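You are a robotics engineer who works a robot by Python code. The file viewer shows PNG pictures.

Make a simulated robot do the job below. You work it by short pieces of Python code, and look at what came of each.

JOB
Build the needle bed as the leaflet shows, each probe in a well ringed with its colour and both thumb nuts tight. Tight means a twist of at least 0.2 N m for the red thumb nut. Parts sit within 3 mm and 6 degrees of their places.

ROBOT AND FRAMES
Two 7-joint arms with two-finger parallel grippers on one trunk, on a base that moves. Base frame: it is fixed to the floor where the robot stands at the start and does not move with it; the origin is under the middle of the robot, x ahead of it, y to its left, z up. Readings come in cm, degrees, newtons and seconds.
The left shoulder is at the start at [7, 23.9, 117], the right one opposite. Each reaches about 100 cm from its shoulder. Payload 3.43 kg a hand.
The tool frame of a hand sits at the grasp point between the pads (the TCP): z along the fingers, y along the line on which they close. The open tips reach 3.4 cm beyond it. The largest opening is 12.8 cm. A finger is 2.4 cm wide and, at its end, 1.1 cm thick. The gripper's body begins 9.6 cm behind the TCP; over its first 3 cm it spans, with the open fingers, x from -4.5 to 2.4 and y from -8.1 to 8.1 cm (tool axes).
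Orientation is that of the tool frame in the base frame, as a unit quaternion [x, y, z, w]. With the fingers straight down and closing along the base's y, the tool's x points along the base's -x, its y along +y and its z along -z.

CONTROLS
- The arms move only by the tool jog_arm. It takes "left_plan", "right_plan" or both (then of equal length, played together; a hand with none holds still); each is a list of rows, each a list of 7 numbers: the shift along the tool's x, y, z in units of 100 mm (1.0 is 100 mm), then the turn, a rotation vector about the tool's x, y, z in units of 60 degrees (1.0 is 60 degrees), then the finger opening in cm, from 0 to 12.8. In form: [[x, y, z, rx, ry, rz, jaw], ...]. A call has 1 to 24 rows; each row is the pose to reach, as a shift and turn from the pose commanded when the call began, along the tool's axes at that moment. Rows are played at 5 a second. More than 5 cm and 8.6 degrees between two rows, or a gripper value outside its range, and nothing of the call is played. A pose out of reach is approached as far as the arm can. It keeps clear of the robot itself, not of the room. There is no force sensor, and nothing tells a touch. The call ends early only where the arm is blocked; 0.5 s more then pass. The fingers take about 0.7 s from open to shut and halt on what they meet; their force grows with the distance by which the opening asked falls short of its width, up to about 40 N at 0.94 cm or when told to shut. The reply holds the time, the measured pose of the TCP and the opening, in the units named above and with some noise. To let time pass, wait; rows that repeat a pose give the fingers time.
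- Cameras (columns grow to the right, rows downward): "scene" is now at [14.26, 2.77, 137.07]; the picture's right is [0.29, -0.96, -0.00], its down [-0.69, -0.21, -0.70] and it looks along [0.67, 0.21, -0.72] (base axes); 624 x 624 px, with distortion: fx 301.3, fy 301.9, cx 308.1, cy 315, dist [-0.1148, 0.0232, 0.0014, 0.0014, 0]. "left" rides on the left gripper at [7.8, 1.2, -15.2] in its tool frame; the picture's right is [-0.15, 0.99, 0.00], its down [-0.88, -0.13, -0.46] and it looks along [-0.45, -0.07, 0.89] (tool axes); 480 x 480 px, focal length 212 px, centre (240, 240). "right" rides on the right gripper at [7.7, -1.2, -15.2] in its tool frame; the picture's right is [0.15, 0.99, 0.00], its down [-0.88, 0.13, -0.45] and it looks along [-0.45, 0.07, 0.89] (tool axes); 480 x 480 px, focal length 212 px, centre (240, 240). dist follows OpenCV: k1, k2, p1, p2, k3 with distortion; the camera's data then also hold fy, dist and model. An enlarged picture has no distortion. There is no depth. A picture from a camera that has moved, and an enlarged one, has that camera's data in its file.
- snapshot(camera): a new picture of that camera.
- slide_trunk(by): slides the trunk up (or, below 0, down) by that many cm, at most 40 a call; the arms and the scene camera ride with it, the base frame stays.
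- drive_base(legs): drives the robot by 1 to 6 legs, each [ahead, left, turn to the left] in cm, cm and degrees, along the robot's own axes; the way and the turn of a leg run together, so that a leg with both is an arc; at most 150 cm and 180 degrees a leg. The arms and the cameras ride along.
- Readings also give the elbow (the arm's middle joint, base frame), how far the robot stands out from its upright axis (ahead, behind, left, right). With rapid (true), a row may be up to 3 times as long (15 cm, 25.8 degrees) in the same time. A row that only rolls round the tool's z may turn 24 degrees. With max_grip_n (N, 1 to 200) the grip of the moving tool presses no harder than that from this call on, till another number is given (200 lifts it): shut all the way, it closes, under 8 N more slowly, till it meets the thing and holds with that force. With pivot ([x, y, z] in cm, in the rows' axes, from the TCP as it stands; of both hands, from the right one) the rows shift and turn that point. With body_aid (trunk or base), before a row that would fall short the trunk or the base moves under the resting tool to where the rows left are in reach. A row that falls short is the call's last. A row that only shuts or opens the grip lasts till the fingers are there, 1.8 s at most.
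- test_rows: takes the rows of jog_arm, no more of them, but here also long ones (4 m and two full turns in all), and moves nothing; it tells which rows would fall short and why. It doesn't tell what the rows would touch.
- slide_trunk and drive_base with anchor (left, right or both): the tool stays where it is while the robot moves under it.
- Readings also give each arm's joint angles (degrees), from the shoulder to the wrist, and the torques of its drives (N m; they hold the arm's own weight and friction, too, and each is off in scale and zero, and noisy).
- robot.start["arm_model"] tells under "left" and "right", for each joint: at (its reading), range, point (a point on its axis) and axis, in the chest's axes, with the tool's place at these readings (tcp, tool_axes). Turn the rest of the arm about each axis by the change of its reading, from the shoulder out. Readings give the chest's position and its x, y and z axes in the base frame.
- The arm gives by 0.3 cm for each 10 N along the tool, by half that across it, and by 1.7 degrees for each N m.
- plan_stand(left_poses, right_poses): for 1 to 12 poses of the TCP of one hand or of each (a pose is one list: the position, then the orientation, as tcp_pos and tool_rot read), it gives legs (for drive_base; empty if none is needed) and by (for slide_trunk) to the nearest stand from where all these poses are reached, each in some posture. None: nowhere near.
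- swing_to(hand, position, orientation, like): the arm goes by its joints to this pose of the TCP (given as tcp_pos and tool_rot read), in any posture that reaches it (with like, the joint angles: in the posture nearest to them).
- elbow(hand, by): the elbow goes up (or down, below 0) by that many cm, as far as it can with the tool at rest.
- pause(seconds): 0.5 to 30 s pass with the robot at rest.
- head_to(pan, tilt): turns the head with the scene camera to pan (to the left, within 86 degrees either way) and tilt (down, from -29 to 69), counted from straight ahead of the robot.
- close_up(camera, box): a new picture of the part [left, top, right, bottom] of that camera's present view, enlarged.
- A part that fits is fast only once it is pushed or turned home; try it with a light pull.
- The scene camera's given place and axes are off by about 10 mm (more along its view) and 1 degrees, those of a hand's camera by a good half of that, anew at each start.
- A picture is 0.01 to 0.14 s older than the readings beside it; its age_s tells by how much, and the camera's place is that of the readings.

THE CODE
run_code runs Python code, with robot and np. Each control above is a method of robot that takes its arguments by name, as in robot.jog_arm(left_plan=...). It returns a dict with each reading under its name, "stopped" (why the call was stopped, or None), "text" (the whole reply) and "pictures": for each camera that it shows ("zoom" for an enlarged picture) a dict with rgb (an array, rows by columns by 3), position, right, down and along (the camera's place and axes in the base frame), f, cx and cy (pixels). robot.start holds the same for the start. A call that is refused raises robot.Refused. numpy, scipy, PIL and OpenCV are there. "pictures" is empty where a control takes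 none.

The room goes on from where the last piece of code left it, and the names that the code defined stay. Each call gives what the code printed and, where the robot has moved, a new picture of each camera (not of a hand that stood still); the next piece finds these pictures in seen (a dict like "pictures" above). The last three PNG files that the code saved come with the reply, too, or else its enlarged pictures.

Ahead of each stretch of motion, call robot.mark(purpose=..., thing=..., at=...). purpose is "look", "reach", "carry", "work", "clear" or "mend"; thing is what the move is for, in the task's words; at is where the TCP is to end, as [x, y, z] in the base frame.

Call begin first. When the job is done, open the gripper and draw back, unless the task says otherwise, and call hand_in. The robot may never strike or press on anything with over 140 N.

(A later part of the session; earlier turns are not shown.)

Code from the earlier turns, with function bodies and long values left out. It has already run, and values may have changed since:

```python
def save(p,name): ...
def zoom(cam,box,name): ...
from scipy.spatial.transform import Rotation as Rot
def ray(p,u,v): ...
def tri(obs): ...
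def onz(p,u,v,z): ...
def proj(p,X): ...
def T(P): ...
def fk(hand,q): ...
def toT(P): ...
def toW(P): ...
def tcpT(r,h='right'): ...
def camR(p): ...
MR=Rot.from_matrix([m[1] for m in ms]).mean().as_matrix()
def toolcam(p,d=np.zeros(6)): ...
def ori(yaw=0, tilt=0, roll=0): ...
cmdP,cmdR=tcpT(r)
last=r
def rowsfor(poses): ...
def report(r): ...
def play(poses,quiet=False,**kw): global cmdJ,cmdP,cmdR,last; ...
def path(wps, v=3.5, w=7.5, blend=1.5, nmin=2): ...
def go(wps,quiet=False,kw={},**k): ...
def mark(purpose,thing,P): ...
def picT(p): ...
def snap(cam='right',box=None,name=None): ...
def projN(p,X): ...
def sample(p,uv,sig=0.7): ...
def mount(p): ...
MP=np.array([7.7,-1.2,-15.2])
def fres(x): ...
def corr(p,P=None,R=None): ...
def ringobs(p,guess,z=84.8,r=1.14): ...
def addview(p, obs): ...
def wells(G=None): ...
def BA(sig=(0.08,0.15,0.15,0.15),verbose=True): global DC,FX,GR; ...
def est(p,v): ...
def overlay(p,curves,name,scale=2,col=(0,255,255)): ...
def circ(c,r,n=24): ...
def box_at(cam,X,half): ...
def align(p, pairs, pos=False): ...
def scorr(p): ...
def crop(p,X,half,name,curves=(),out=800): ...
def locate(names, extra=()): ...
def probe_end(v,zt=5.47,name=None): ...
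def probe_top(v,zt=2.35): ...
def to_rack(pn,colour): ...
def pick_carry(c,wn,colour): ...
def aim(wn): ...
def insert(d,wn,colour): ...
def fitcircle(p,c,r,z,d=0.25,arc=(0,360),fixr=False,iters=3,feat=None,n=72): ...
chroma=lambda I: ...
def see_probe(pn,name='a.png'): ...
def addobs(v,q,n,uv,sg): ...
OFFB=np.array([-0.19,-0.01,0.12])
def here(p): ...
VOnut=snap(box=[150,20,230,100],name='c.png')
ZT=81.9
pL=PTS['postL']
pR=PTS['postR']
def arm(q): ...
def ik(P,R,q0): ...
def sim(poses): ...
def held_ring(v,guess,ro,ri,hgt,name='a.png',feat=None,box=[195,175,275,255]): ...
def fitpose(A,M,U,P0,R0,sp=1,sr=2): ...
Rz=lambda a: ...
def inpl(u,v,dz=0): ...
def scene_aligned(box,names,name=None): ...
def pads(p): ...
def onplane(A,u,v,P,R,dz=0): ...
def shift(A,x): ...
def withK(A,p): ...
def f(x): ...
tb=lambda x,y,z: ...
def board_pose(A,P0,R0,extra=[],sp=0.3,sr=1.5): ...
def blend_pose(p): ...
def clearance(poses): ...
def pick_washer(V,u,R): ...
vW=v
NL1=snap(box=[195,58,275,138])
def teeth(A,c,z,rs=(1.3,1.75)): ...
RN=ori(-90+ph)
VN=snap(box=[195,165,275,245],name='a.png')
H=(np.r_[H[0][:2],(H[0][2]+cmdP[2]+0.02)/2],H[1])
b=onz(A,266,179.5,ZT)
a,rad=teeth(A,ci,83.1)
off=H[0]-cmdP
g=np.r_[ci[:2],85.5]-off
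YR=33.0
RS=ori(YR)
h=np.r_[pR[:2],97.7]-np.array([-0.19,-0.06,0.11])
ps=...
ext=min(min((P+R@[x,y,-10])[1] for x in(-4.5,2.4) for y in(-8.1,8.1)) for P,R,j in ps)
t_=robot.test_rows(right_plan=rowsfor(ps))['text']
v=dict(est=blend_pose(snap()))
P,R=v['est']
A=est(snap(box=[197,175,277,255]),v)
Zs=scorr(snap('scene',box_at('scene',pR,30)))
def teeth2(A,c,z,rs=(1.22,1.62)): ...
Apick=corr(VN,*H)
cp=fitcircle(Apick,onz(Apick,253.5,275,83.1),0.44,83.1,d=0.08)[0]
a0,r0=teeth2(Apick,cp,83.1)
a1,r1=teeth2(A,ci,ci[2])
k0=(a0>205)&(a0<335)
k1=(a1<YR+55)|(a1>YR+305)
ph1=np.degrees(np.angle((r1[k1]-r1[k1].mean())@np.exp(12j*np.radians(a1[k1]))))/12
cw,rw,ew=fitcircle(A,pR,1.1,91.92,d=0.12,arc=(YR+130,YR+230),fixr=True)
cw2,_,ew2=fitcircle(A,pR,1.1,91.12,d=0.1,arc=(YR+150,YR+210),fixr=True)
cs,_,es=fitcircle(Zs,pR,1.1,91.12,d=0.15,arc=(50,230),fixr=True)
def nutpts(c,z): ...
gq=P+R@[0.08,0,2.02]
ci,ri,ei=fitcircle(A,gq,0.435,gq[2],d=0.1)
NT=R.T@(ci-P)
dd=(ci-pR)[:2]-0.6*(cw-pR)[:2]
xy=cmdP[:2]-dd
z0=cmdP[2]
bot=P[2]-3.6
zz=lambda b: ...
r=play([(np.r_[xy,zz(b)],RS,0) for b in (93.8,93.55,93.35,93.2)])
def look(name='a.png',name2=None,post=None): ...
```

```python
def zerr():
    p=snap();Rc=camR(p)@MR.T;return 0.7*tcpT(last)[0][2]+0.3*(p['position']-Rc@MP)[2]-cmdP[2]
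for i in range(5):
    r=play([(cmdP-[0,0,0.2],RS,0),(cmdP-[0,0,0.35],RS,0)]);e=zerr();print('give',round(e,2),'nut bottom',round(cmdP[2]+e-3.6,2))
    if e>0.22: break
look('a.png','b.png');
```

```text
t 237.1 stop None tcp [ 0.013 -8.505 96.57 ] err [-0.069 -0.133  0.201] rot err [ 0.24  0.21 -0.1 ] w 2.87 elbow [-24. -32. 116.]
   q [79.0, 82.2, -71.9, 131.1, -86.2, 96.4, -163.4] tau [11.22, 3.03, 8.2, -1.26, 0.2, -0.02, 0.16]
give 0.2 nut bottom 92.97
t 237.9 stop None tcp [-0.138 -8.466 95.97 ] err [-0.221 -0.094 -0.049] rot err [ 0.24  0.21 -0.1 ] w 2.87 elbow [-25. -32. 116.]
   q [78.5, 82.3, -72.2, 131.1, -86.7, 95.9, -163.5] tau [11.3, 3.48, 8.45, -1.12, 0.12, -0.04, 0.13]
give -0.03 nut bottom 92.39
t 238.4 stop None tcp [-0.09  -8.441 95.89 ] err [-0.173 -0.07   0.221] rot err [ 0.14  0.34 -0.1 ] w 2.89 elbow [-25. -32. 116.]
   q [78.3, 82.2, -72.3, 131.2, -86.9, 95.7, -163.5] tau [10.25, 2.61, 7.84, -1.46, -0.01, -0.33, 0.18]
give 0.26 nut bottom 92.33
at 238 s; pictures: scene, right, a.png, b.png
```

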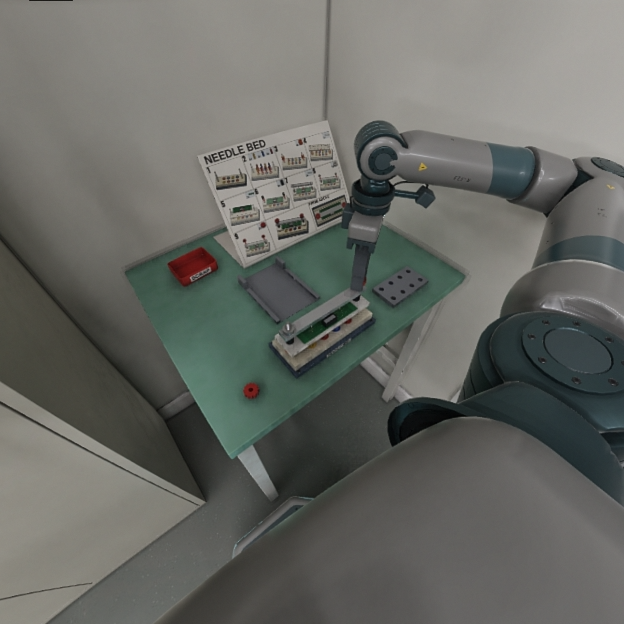

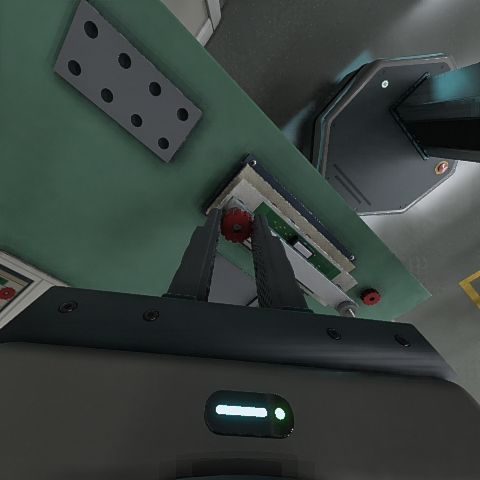

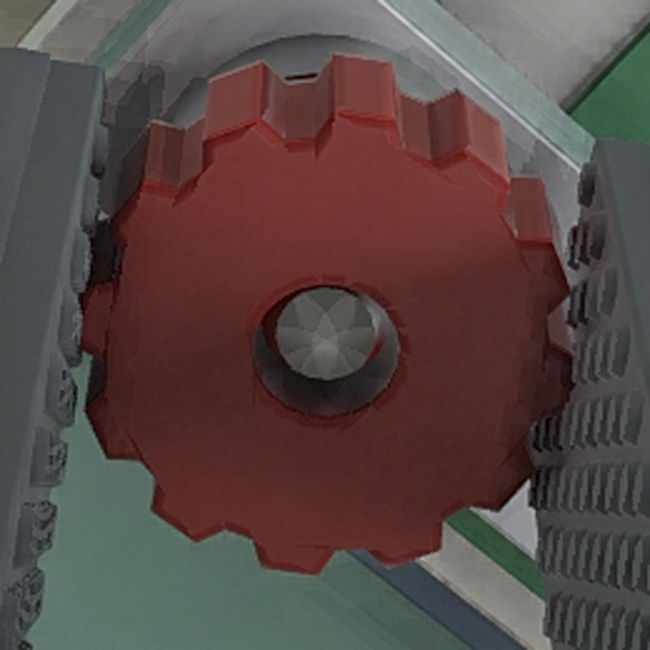

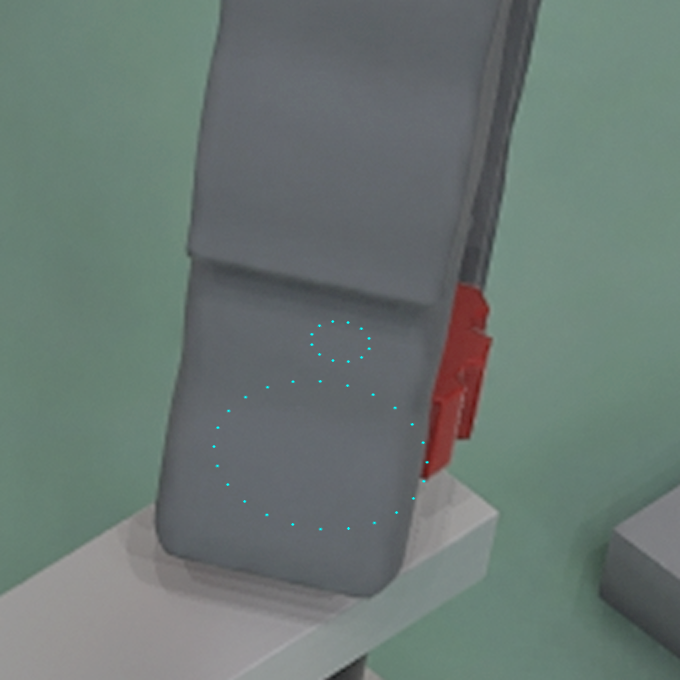

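```python
YN=YR;AX=cmdP[:2]+(cmdR@[NT[0],NT[1],0])[:2];ECC=np.array([NT[0],NT[1],0])
def turn(by,dz=0,jaw=0,step=22,quiet=False,**kw):
    # by>0: clockwise from above, about the post's axis
    global YN
    n=int(np.ceil(abs(by)/step));z0=cmdP[2];ps=[]
    for i in range(1,n+1):
        R=ori(YN-by*i/n);ps.append((np.r_[AX-(R@ECC)[:2],z0+dz*i/n],R,jaw))
    r=play(ps,quiet=quiet,**kw);YN-=by;return r
def nutstate(post):
    # the height of the post's tip against the nut's top face, from the hand camera
    p=snap(box=[197,175,277,255]);A=corr(p,*here(p));return A
mark('work','red thumb nut',np.r_[pR[:2],95.5])
try:
    r=turn(110,dz=-0.08)
except robot.Refused as ex:
    print('refused:',ex)
look('a.png','b.png');
```

```text
t 240.1 stop None tcp [-0.15  -8.602 95.87 ] err [-0.2   -0.11   0.281] rot err [0.08 0.31 0.36] w 2.89 elbow [-25. -32. 116.]
   q [79.0, 82.3, -73.1, 131.0, -86.9, 95.6, -54.1] tau [10.55, 2.1, 6.65, -2.35, -0.31, -0.77, 0.19]
at 240 s; pictures: scene, right, a.png, b.png
```

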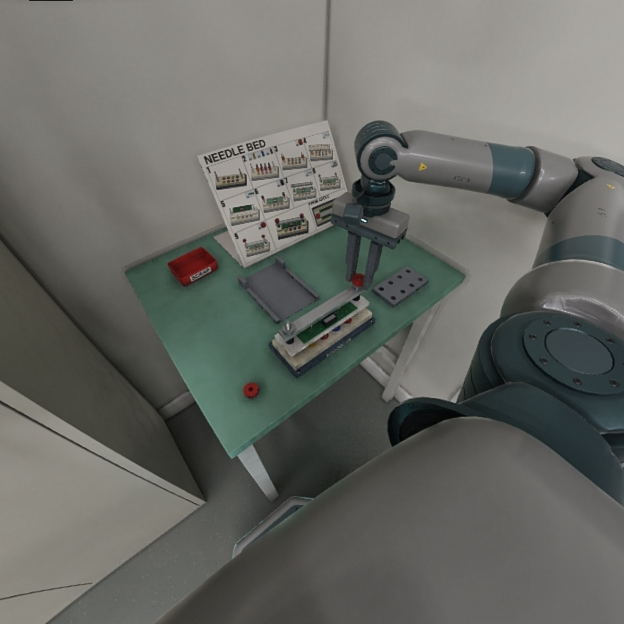

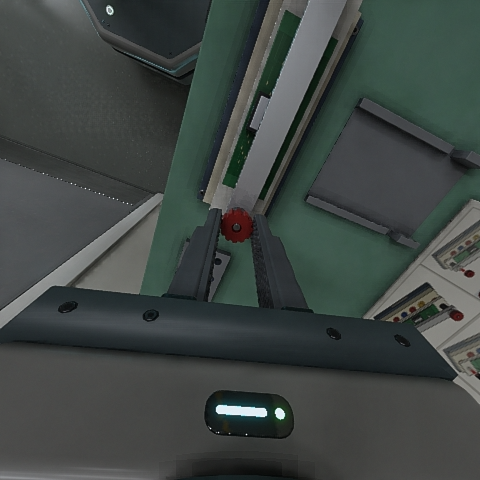

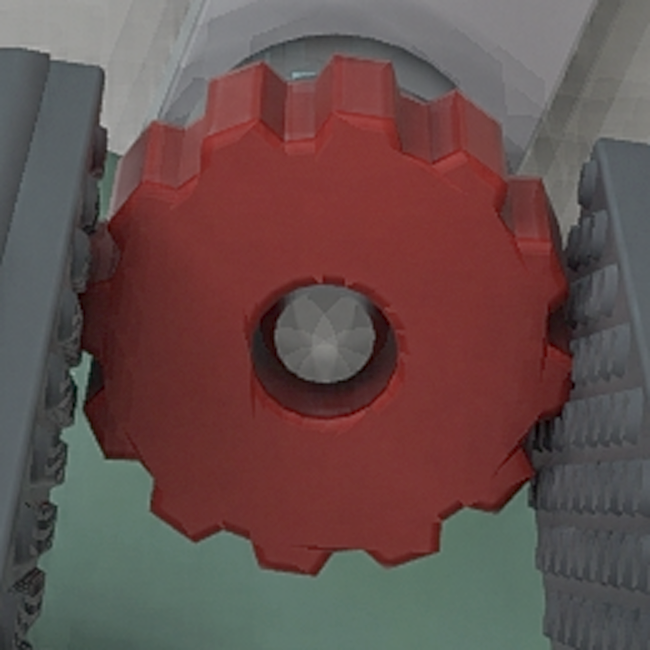

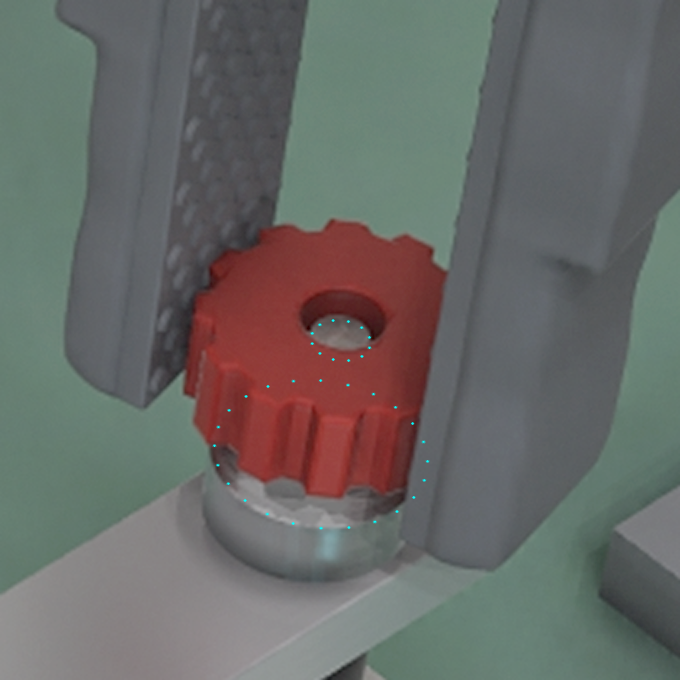

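```python
def depth(name=None,zt=None):
    p=snap(box=[197,175,277,255]);H=here(p);A=corr(p,*H);P,R=H;yaw=np.degrees(np.arctan2(-R[1,0],-R[0,0]))
    g=P+R@[0.05,0,NT[2] if zt is None else zt]
    cb,rb,eb=fitcircle(A,g,0.435,g[2],d=0.14,arc=(yaw-100,yaw+100),fixr=True,feat=lambda I:-(I[...,0]-I[...,1]))
    best=None
    for dz in (0.35,0.2,0.05,-0.1):
        c,rr,e=fitcircle(A,cb,0.298,cb[2]-dz,d=0.05,arc=(yaw-80,yaw+80),fixr=True,feat=lambda I:I.mean(-1))
        o,d_=ray(A,*projN(A,c)[0]);t=((cb[:2]-o[:2])@d_[:2])/(d_[:2]@d_[:2]);dep=cb[2]-(o+t*d_)[2]
        if best is None or e<best[1]: best=(dep,e,c)
    print('tip below top %.3f (fit %.4f, bore fit %.4f) bore in tool'%(best[0],best[1],eb),R.T@(cb-P))
    if name: crop(A,cb,130,name,[circ(cb,0.435),circ(best[2],0.298)],out=650)
    return best[0]
depth()
r=turn(220,dz=-0.06)
depth('a.png')
Zs=scorr(snap('scene',box_at('scene',pR,30)));crop(Zs,pR,170,'b.png',[],out=680)
```

```text
tip below top 0.216 (fit 0.0013, bore fit 0.0015) bore in tool [ 0.093 -0.016  2.02 ]
t 242.7 stop None tcp [-0.14  -8.332 95.87 ] err [-0.191  0.018  0.341] rot err [ 0.16 -0.2   0.38] w 2.89 elbow [-25. -32. 116.]
   q [77.2, 82.4, -71.4, 131.5, -87.5, 95.4, 166.2] tau [10.27, 2.99, 7.89, -2.32, -0.17, -0.44, 0.22]
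tip below top 0.161 (fit 0.0023, bore fit 0.0021) bore in tool [ 0.08  -0.006  2.02 ]
at 243 s; pictures: scene, right, a.png, b.png
```

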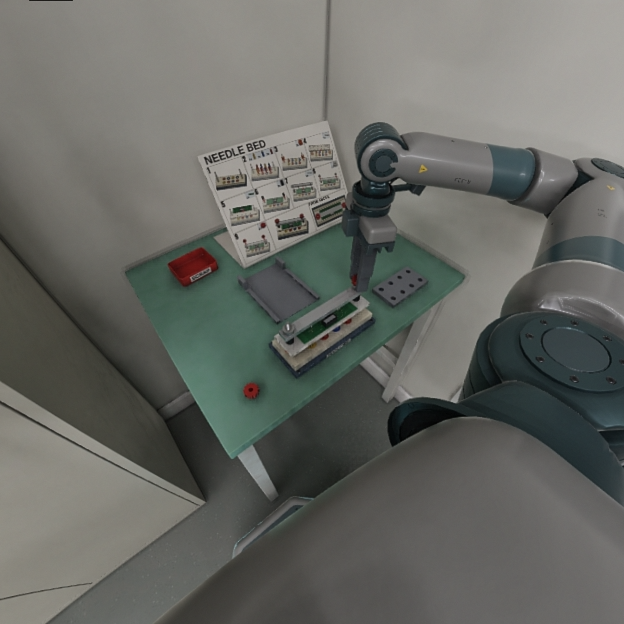

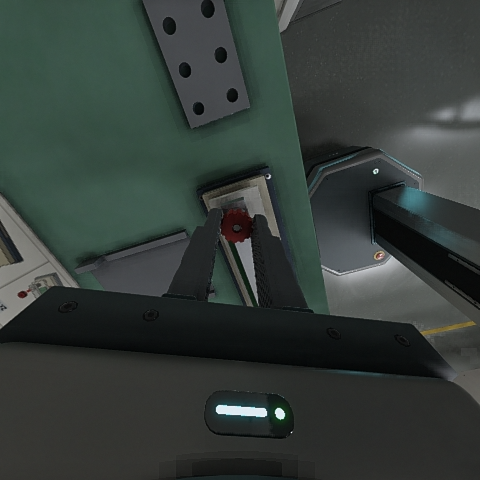

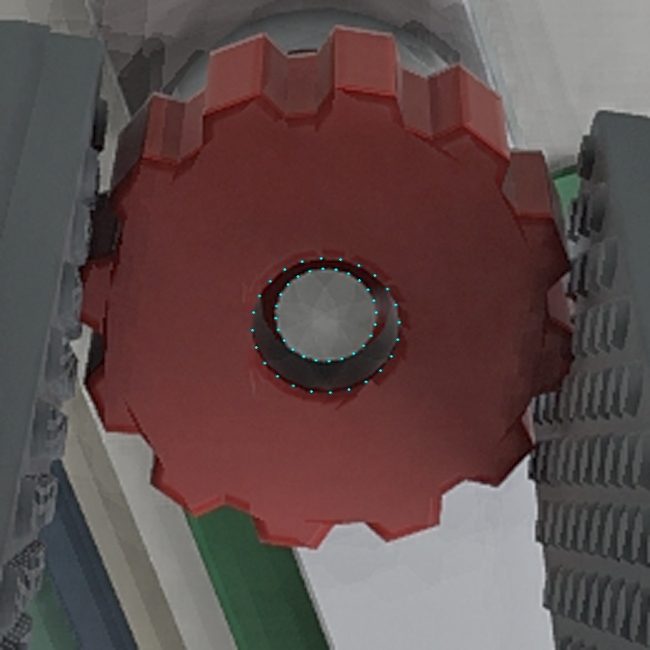

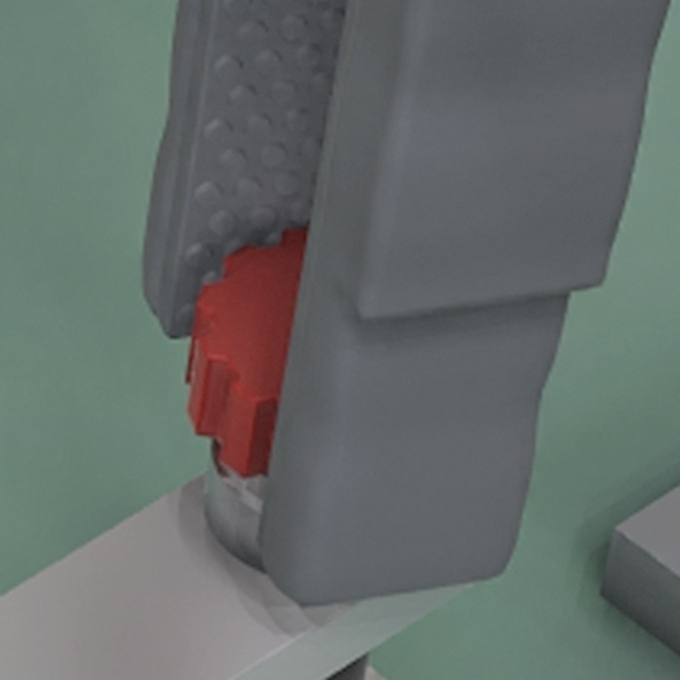

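```python
def regrip(back=330,grip=18):
    global ECC
    play([(cmdP,cmdR,3.9)],quiet=True)
    ECC=np.zeros(3);r=turn(-back,jaw=3.9,step=23.7,quiet=True)
    t0=r['right_joint torques'][6]
    r=play([(cmdP,cmdR,0)],quiet=True,max_grip_n=grip);print('regrip: width',r['right_gripper_width'],'J7',r['right_joint angles'][6],'tau7 open',t0,'shut',r['right_joint torques'])
    return r
regrip();NT[2]=1.87;depth()
r=turn(330,dz=-0.11,step=23.7)
depth('a.png')
Zs=scorr(snap('scene',box_at('scene',pR,30)));crop(Zs,pR,170,'b.png',[],out=680)
```

```text
regrip: width 2.89 J7 -163.8 tau7 open 0.13 shut [11.98, 4.1, 9.53, -2.43, -0.29, -0.24, 0.15]
tip below top 0.144 (fit 0.0014, bore fit 0.0023) bore in tool [ 0.013 -0.     1.87 ]
t 251.5 stop None tcp [-0.286 -8.483 95.56 ] err [-0.31  -0.063  0.141] rot err [ 0.36 -0.05  0.06] w 2.89 elbow [-25. -32. 116.]
   q [75.3, 82.6, -70.2, 131.5, -87.9, 94.8, 166.1] tau [11.7, 5.51, 8.98, -2.04, -0.51, 0.35, 0.2]
tip below top 0.044 (fit 0.0015, bore fit 0.0015) bore in tool [ 0.002 -0.     1.87 ]
at 251 s; pictures: scene, right, a.png, b.png
```

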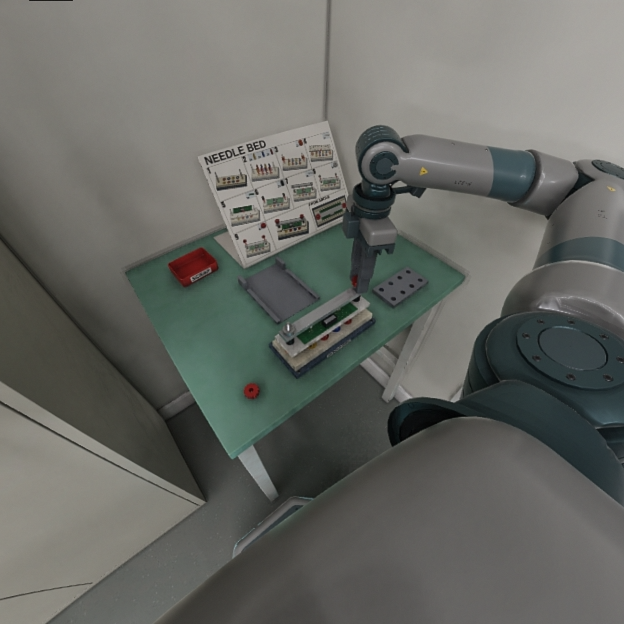

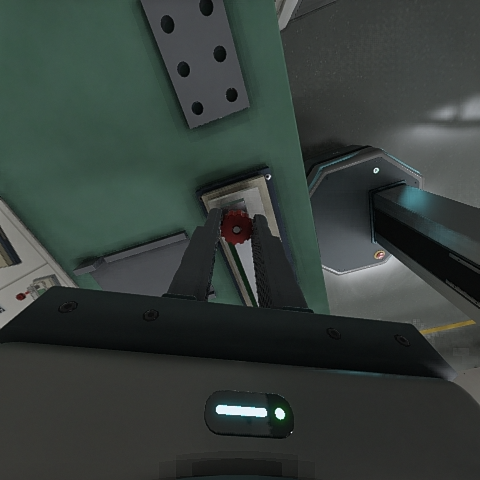

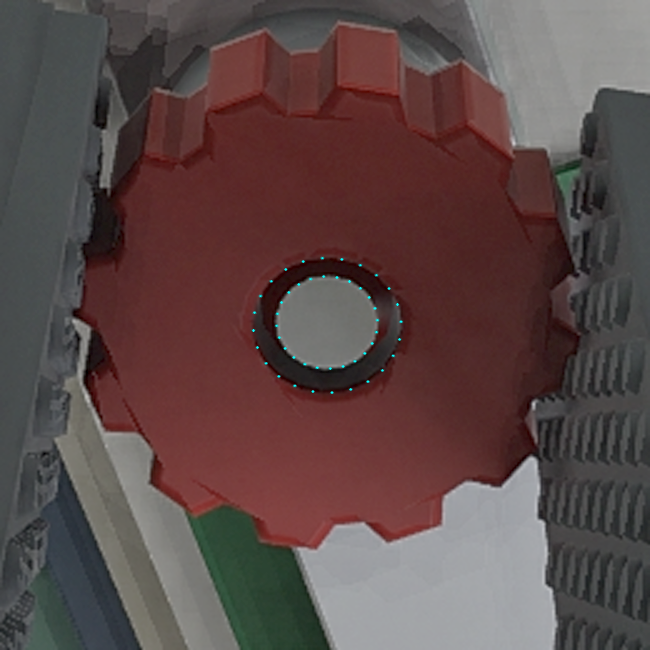

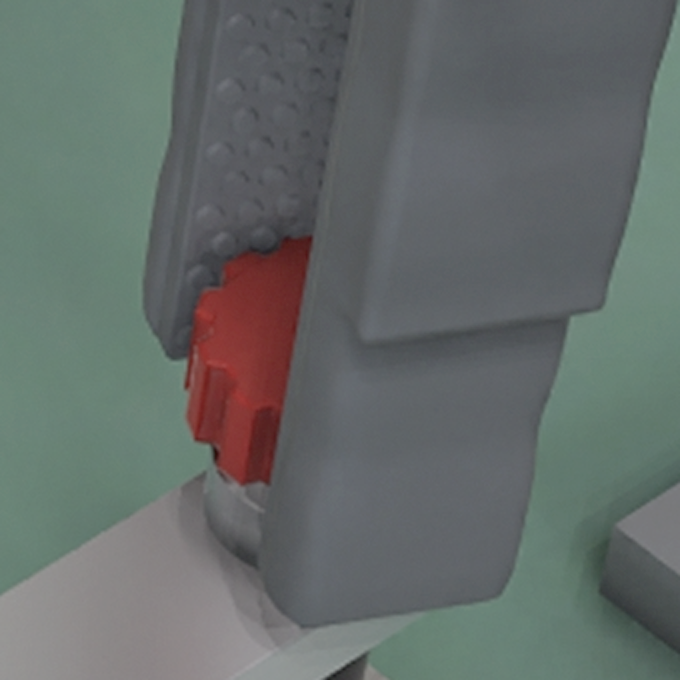

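```python
regrip()
T0=0.18
def run_down(first=46,stepdeg=46,jmax=166):
    by=first
    while True:
        room=jmax-last['right_joint angles'][6]
        if room<5: return False
        b=min(by,room);r=turn(b,dz=-0.12*b/360,step=23.5,quiet=True);by=stepdeg
        e=Rot.from_matrix(tcpT(r)[1]@cmdR.T).as_rotvec(degrees=True)[2]
        print('J7',r['right_joint angles'][6],'tau7',r['right_joint torques'][6],'lag',round(e,2),'w',r['right_gripper_width'])
        if r['right_joint torques'][6]-T0>0.11: return True
hit=run_down();print(hit)
depth('a.png')
Zs=scorr(snap('scene',box_at('scene',pR,30)));crop(Zs,pR,170,'b.png',[],out=680)
```

```text
regrip: width 2.9 J7 -163.6 tau7 open 0.12 shut [12.22, 4.13, 8.5, -1.49, 0.3, -0.03, 0.16]
J7 -117.9 tau7 0.23 lag 0.24 w 2.9
J7 -71.6 tau7 0.16 lag 0.05 w 2.9
J7 -25.7 tau7 0.23 lag -0.11 w 2.9
J7 20.5 tau7 0.17 lag -0.36 w 2.9
J7 66.0 tau7 0.22 lag 0.35 w 2.9
J7 112.3 tau7 0.2 lag -0.01 w 2.9
J7 158.5 tau7 0.19 lag -0.24 w 2.9
J7 166.0 tau7 0.23 lag -0.12 w 2.9
False
tip below top -0.068 (fit 0.0017, bore fit 0.0012) bore in tool [-0.042 -0.005  1.87 ]
at 264 s; pictures: scene, a.png, b.png
```

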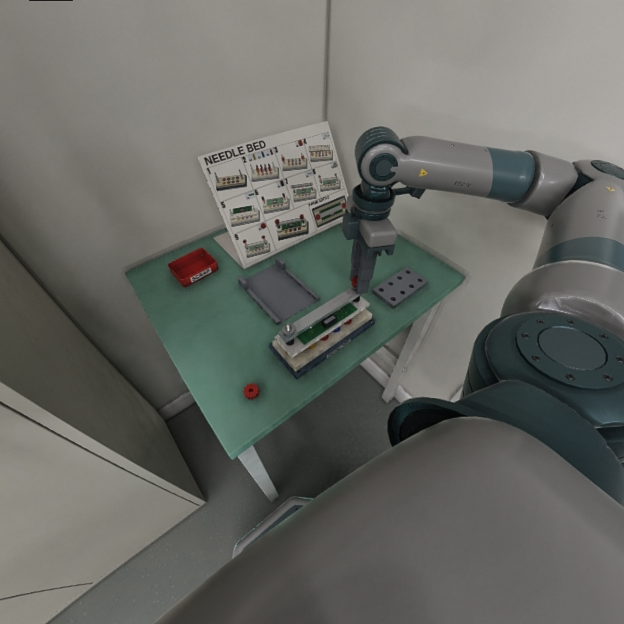

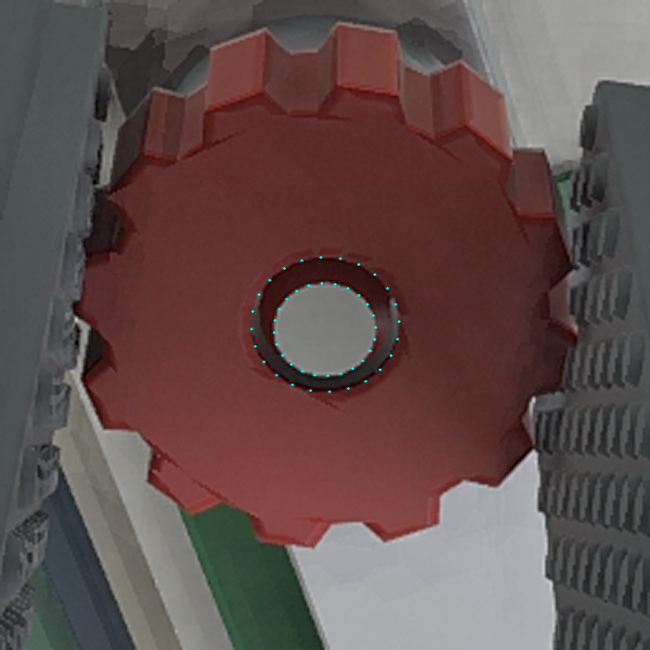

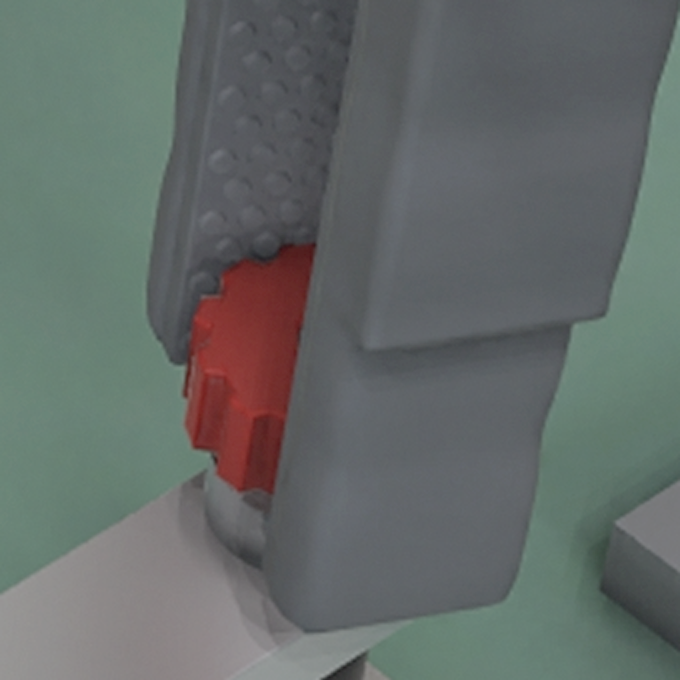

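```python
regrip()
hit=run_down();print(hit)
depth('a.png')
Zs=scorr(snap('scene',box_at('scene',pR,30)));crop(Zs,pR,170,'b.png',[],out=680)
```

```text
regrip: width 2.88 J7 -164.3 tau7 open 0.13 shut [12.08, 3.72, 8.85, -2.51, -0.29, -0.15, 0.12]
J7 -118.0 tau7 0.22 lag -0.15 w 2.88
J7 -72.3 tau7 0.23 lag 0.01 w 2.88
J7 -26.2 tau7 0.2 lag -0.1 w 2.88
J7 19.7 tau7 0.22 lag -0.04 w 2.88
J7 65.6 tau7 0.18 lag -0.13 w 2.88
J7 111.8 tau7 0.19 lag -0.18 w 2.88
J7 157.7 tau7 0.15 lag 0.09 w 2.87
J7 166.0 tau7 0.17 lag -0.07 w 2.87
False
tip below top -0.185 (fit 0.0018, bore fit 0.0029) bore in tool [-0.026 -0.     1.87 ]
at 278 s; pictures: scene, a.png, b.png
```

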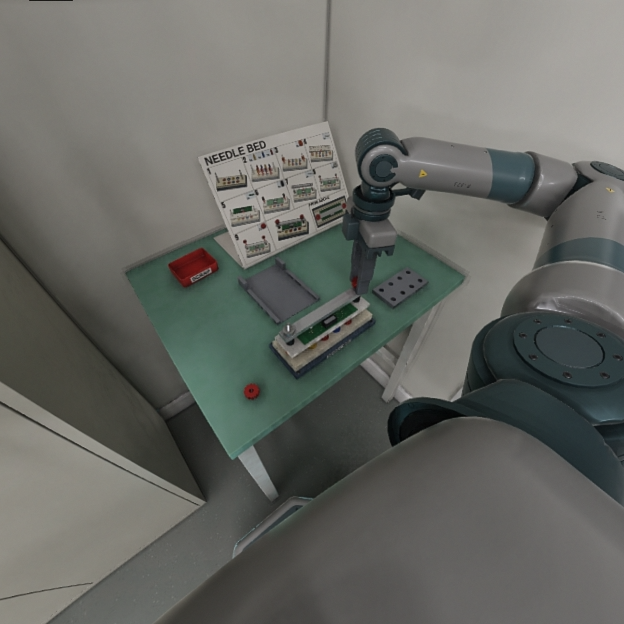

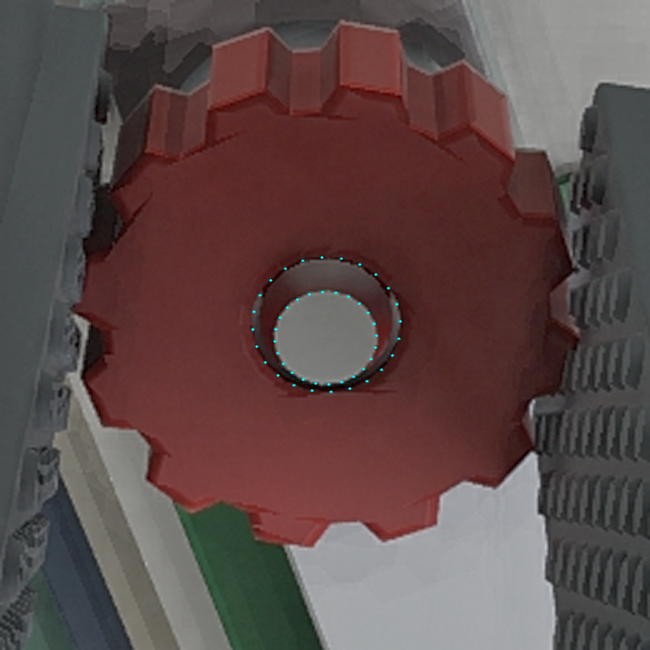

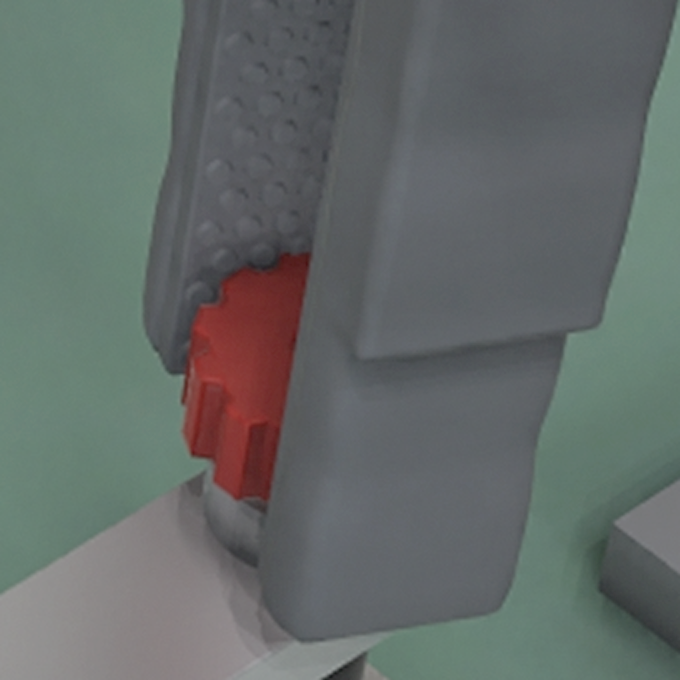

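```python
regrip()
hit=run_down();print(hit)
depth('a.png')
Zs=scorr(snap('scene',box_at('scene',pR,30)));crop(Zs,pR,170,'b.png',[],out=680)
```

```text
regrip: width 2.9 J7 -163.9 tau7 open 0.22 shut [12.11, 3.81, 8.7, -1.12, 0.21, -0.16, 0.25]
J7 -118.1 tau7 0.19 lag 0.29 w 2.89
J7 -72.1 tau7 0.24 lag 0.19 w 2.89
J7 -26.1 tau7 0.39 lag 0.36 w 2.91
True
tip below top -0.238 (fit 0.0021, bore fit 0.0026) bore in tool [-0.068 -0.003  1.87 ]
at 287 s; pictures: scene, right, a.png, b.png
```

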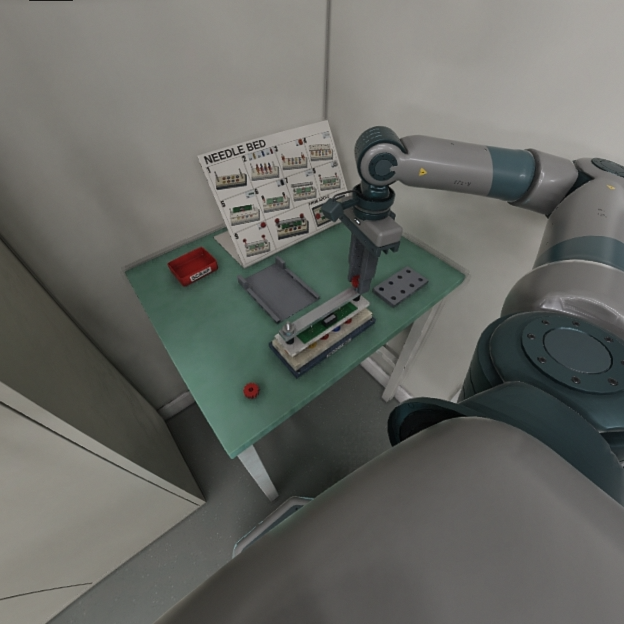

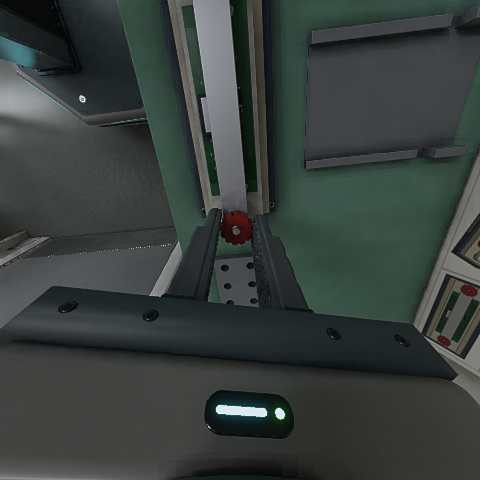

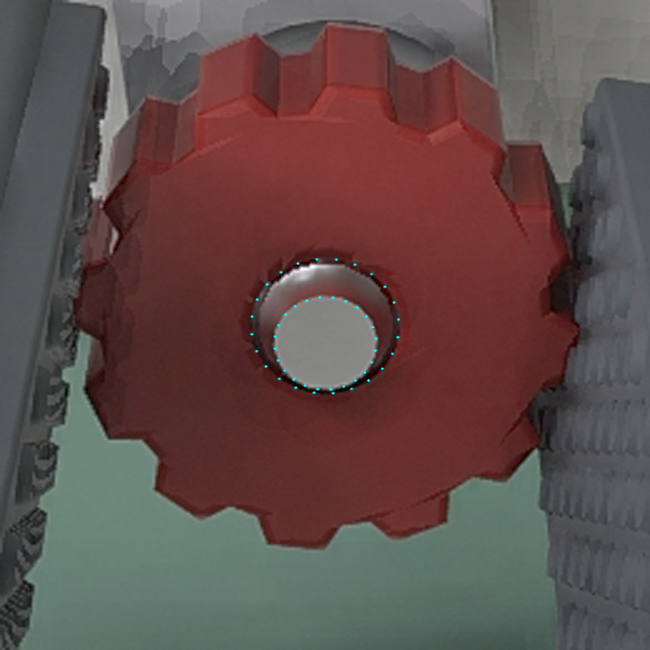

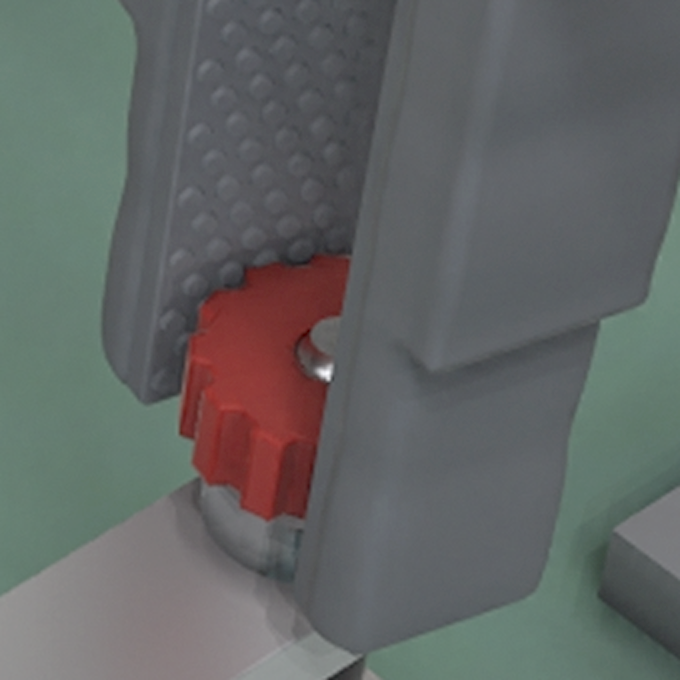

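```python
def phase():
    p=snap(box=[197,175,277,255]);H=here(p);A=corr(p,*H);P,R=H;yaw=np.degrees(np.arctan2(-R[1,0],-R[0,0]))
    g=P+R@[0,0,NT[2]];cb,_,_=fitcircle(A,g,0.435,g[2],d=0.14,arc=(yaw-120,yaw+120),fixr=True,feat=lambda I:-(I[...,0]-I[...,1]))
    a,r_=teeth2(A,cb,cb[2]);k=np.abs((a-yaw+180)%360-180)<45
    return np.degrees(np.angle((r_[k]-r_[k].mean())@np.exp(12j*np.radians(a[k]-yaw))))/12
def snug(target=0.40,stepdeg=7,nmax=8,grip=28):
    print('phase',round(phase(),1))
    for i in range(nmax):
        r=turn(stepdeg,quiet=True,max_grip_n=grip);t=r['right_joint torques'][6]
        print('J7',r['right_joint angles'][6],'tau7',t,'net',round(t-T0,2),'w',r['right_gripper_width'],'rib phase in hand',round(phase(),1))
        if t-T0>target: break
    ts=[t]+[robot.pause(seconds=0.5)['right_joint torques'][6] for _ in range(1)];print(ts)
snug()
depth('a.png');
```

```text
phase 1.2
J7 -19.0 tau7 0.45 net 0.27 w 2.9 rib phase in hand 3.5
J7 -12.2 tau7 0.37 net 0.19 w 2.9 rib phase in hand 10.2
J7 -5.1 tau7 0.24 net 0.06 w 2.85 rib phase in hand -12.9
J7 1.6 tau7 0.4 net 0.22 w 2.83 rib phase in hand -8.5
J7 8.5 tau7 0.58 net 0.4 w 2.84 rib phase in hand -6.4
J7 15.3 tau7 0.55 net 0.37 w 2.86 rib phase in hand -3.5
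J7 22.6 tau7 0.48 net 0.3 w 2.92 rib phase in hand 3.8
J7 29.4 tau7 0.4 net 0.22 w 2.91 rib phase in hand 10.7
[0.4, 0.25]
tip below top -0.230 (fit 0.0023, bore fit 0.0038) bore in tool [-0.115 -0.013  1.871]
at 294 s; pictures: scene, right, a.png
```

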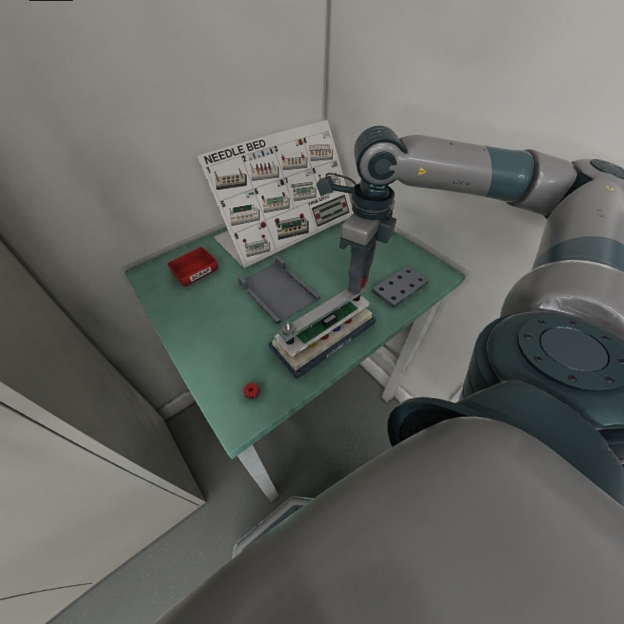

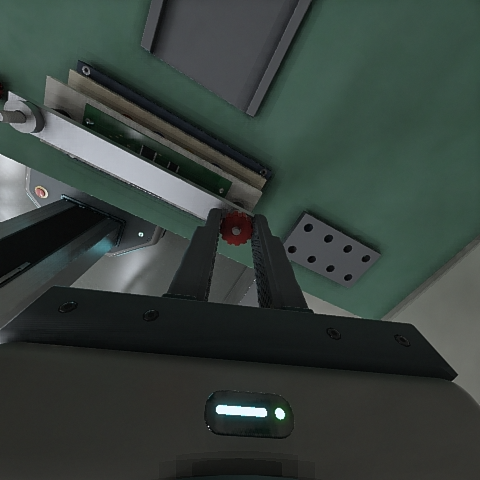

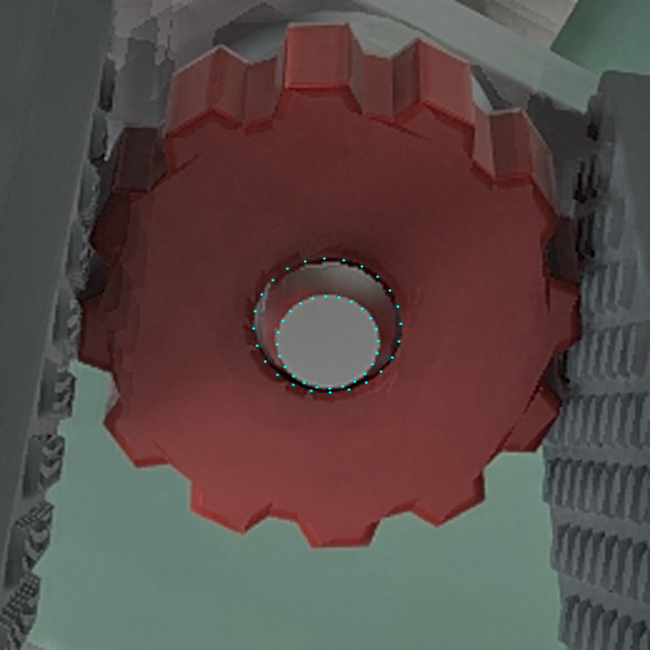

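```python
An=est(NL1,vW);u=np.array([234.5,97.5]);g0=onz(An,*((u-[195,58])*6),83.45)
cl_,_,e=fitcircle(An,g0,0.435,83.45,d=0.12);Al=corr(VOnut,*here(VOnut));print(cl_,e,tri([(An,*projN(An,cl_)[0]),(Al,240,242)]))
a,r_=teeth2(An,cl_,83.45);phL=np.degrees(np.angle((r_-r_.mean())@np.exp(12j*np.radians(a))))/12;print('rib',phL)
YL=phL if phL<0 else phL-30
YL=YL if YL>-22 else YL+30;print(YL)
NL=cl_[:2];mark('clear','red thumb nut',cmdP+[0,0,4.5])
play([(cmdP,cmdR,4.0)],quiet=True);p0=cmdP.copy();RL=ori(YL)
mark('reach','second red thumb nut',np.r_[NL,85.6])
ps=path([(np.r_[p0[:2],99.3],cmdR,4.0),([0.3,3,99.3],ori((YN+YL)/2-5),4.1),([-0.7,17,98.8],ori(YL-25),4.2),(np.r_[NL+[0,0.3],94],ori(YL-5),4.2),(np.r_[NL,90]-OFFB,RL,4.2)],v=3.8,w=8.4,blend=0.8);cl=clearance(ps);print(cl,len(ps))
o=sim(ps);print(o[-1][0].round(0),max(x[0][3] for x in o),max(x[1] for x in o))
print(robot.test_rows(right_plan=rowsfor(ps[:24]))['text'])
```

```text
[-2.03  21.054 83.45 ] 0.006548930943187176 (array([-1.99, 21.  , 83.65]), [0.04, 0.04])
rib 1.2909244870635719
1.2909244870635703
1.48 23
[ 72.  36. -78. 139. -98. 102. -80.] 139.29429958355402 0.0003950381928855342
every row is in reach
at 294 s; pictures: scene, right
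```

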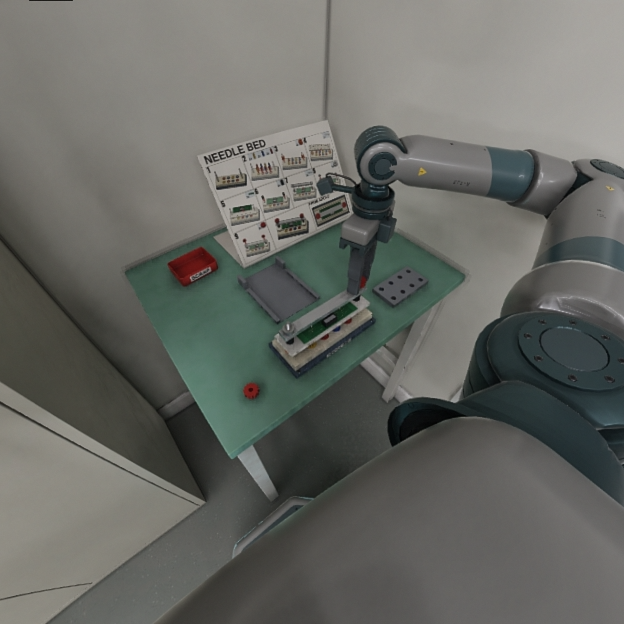

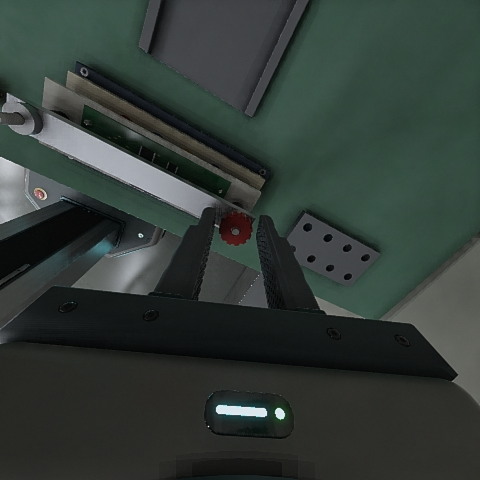

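```python
play(ps)
VN2=snap(box=[195,165,275,245],name='a.png')
snap('scene',[270,270,380,380],'b.png');
```

```text
t 300.2 stop None tcp [-2.055 21.079 90.   ] err [-0.215  0.015  0.12 ] rot err [-0.11  0.04  0.01] w 4.13 elbow [  2. -12. 110.]
   q [76.9, 36.4, -82.3, 140.0, -96.9, 98.0, -78.3] tau [21.18, 1.04, 8.17, 0.23, 0.35, -0.03, 0.09]
at 300 s; pictures: scene, right, a.png, b.png
```

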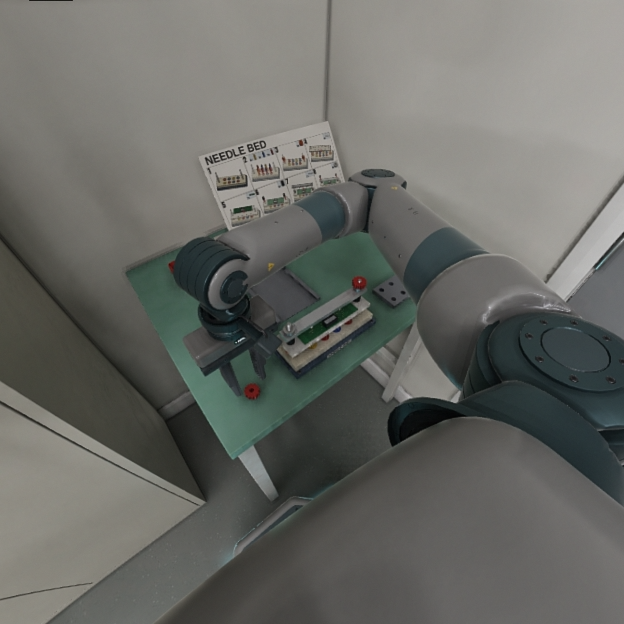

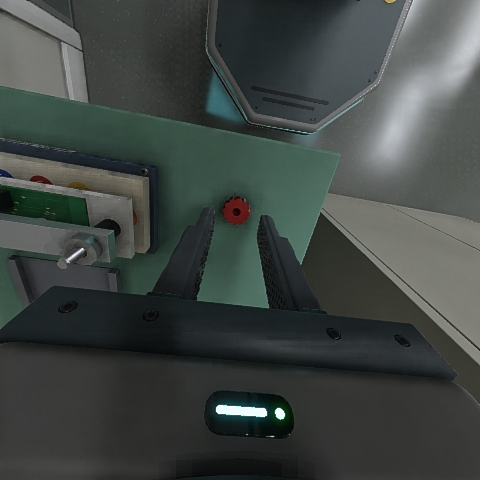

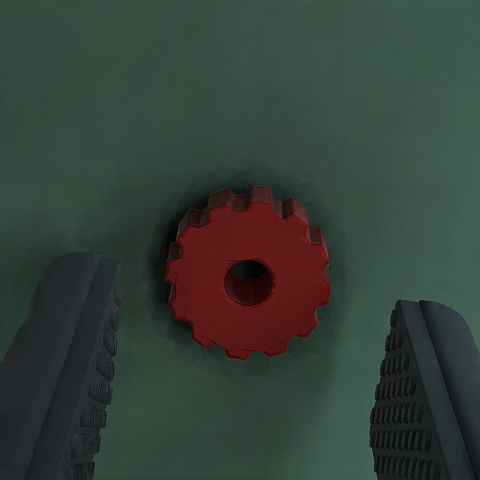

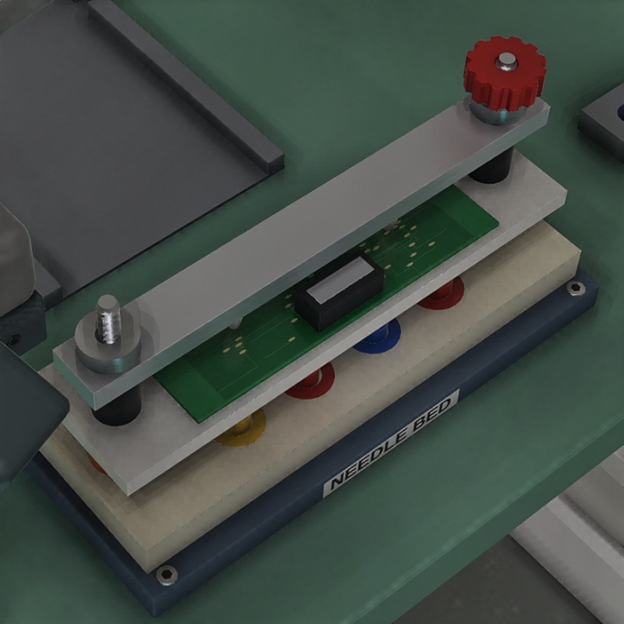

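```python
H=here(VN2);A=corr(VN2,*H)
ci,ri,ei=fitcircle(A,onz(A,249,282,83.4),0.435,83.4,d=0.08);print(ci,ri,ei)
off=H[0]-cmdP;off[2]=(off[2]+0.12)/2;print(off)
g=np.r_[ci[:2],85.5]-off;mark('reach','second red thumb nut',g+off)
play(path([(g+[0,0,2.5],RL,4.1),(g,RL,3.9)],v=1.8,blend=0.5),quiet=True)
r=play([(cmdP,cmdR,0)],max_grip_n=18)
assert 2.7<r['right_gripper_width']<3.1
YN=YL+8;RS=ori(YN)
h=np.r_[pL[:2],97.7]-np.array([-0.19,-0.05,0.15]);mark('carry','second red thumb nut',np.r_[pL[:2],96])
ps=path([(g+[0,0,4],RL,0),([-1.2,18.5,96.5],ori(YL+3),0),([-0.5,14.5,98.7],ori(YL+6),0),(h+[0,0,0.9],RS,0),(h,RS,0)],v=3.2,blend=0.8);cl=clearance(ps);print(cl);assert cl>0.1
t_=robot.test_rows(right_plan=rowsfor(ps))['text'];assert 'every row' in t_
play(ps)
v=dict(est=blend_pose(snap()));print(v['est'][0]-cmdP)
P,R=v['est'];A=est(snap(box=[197,175,277,255]),v);gq=P+R@[0,0,2.1];ci,ri,ei=fitcircle(A,gq,0.435,gq[2],d=0.12);NT=R.T@(ci-P);print(ci,ri,ei,'in tool',NT,ci-pL)
cw,rw,ew=fitcircle(A,pL,1.1,91.92,d=0.12,arc=(YN+130,YN+230),fixr=True);print('washer',cw-pL,ew)
a,r_=teeth2(A,ci,ci[2]);k=np.abs((a-YN+180)%360-180)<50;ph1=np.degrees(np.angle((r_[k]-r_[k].mean())@np.exp(12j*np.radians(a[k]))))/12;print(np.percentile(r_[k],[15,80]))
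crop(A,ci-[0,0,1.2],130,'a.png',[circ(ci,ri),circ(cw,1.1,48)],out=780)
Zs=scorr(snap('scene',box_at('scene',pL,30)));crop(Zs,pL,170,'b.png',[nutpts(ci,ci[2]-0.05),nutpts(ci,ci[2]-1.1),circ(ci,0.435),circ(np.r_[cw[:2],91.12],1.1,24)],out=850)
```

```text
[-2.031 21.    83.4  ] 0.43847665304388433 0.0024699702700808346
[-0.215 -0.017  0.112]
t 302.5 stop None tcp [-1.929 21.102 85.5  ] err [-0.113  0.085  0.112] rot err [0.04 0.11 0.01] w 2.9 elbow [  1. -13. 106.]
   q [71.9, 37.1, -85.6, 138.6, -104.5, 96.3, -80.6] tau [20.83, 1.58, 7.45, 0.67, 0.47, 0.05, 0.16]
0.41
t 304.8 stop None tcp [ 0.028  9.94  97.65 ] err [-0.038 -0.07   0.1  ] rot err [ 0.11 -0.03  0.28] w 2.9 elbow [ -6. -23. 115.]
   q [84.8, 55.1, -73.8, 139.5, -83.0, 99.8, -104.4] tau [17.62, 1.0, 7.45, -1.46, 0.2, 0.07, 0.12]
[-0.128 -0.061  0.083]
[-0.157  9.939 95.533] 0.4403467719812416 0.005177130948157582 in tool [0.098 0.004 2.1  ] [-0.033 -0.02   1.943]
washer [-0.014  0.105 -1.67 ] 0.002433174906905977
[1.32  1.485]
at 305 s; pictures: scene, right, a.png, b.png
```

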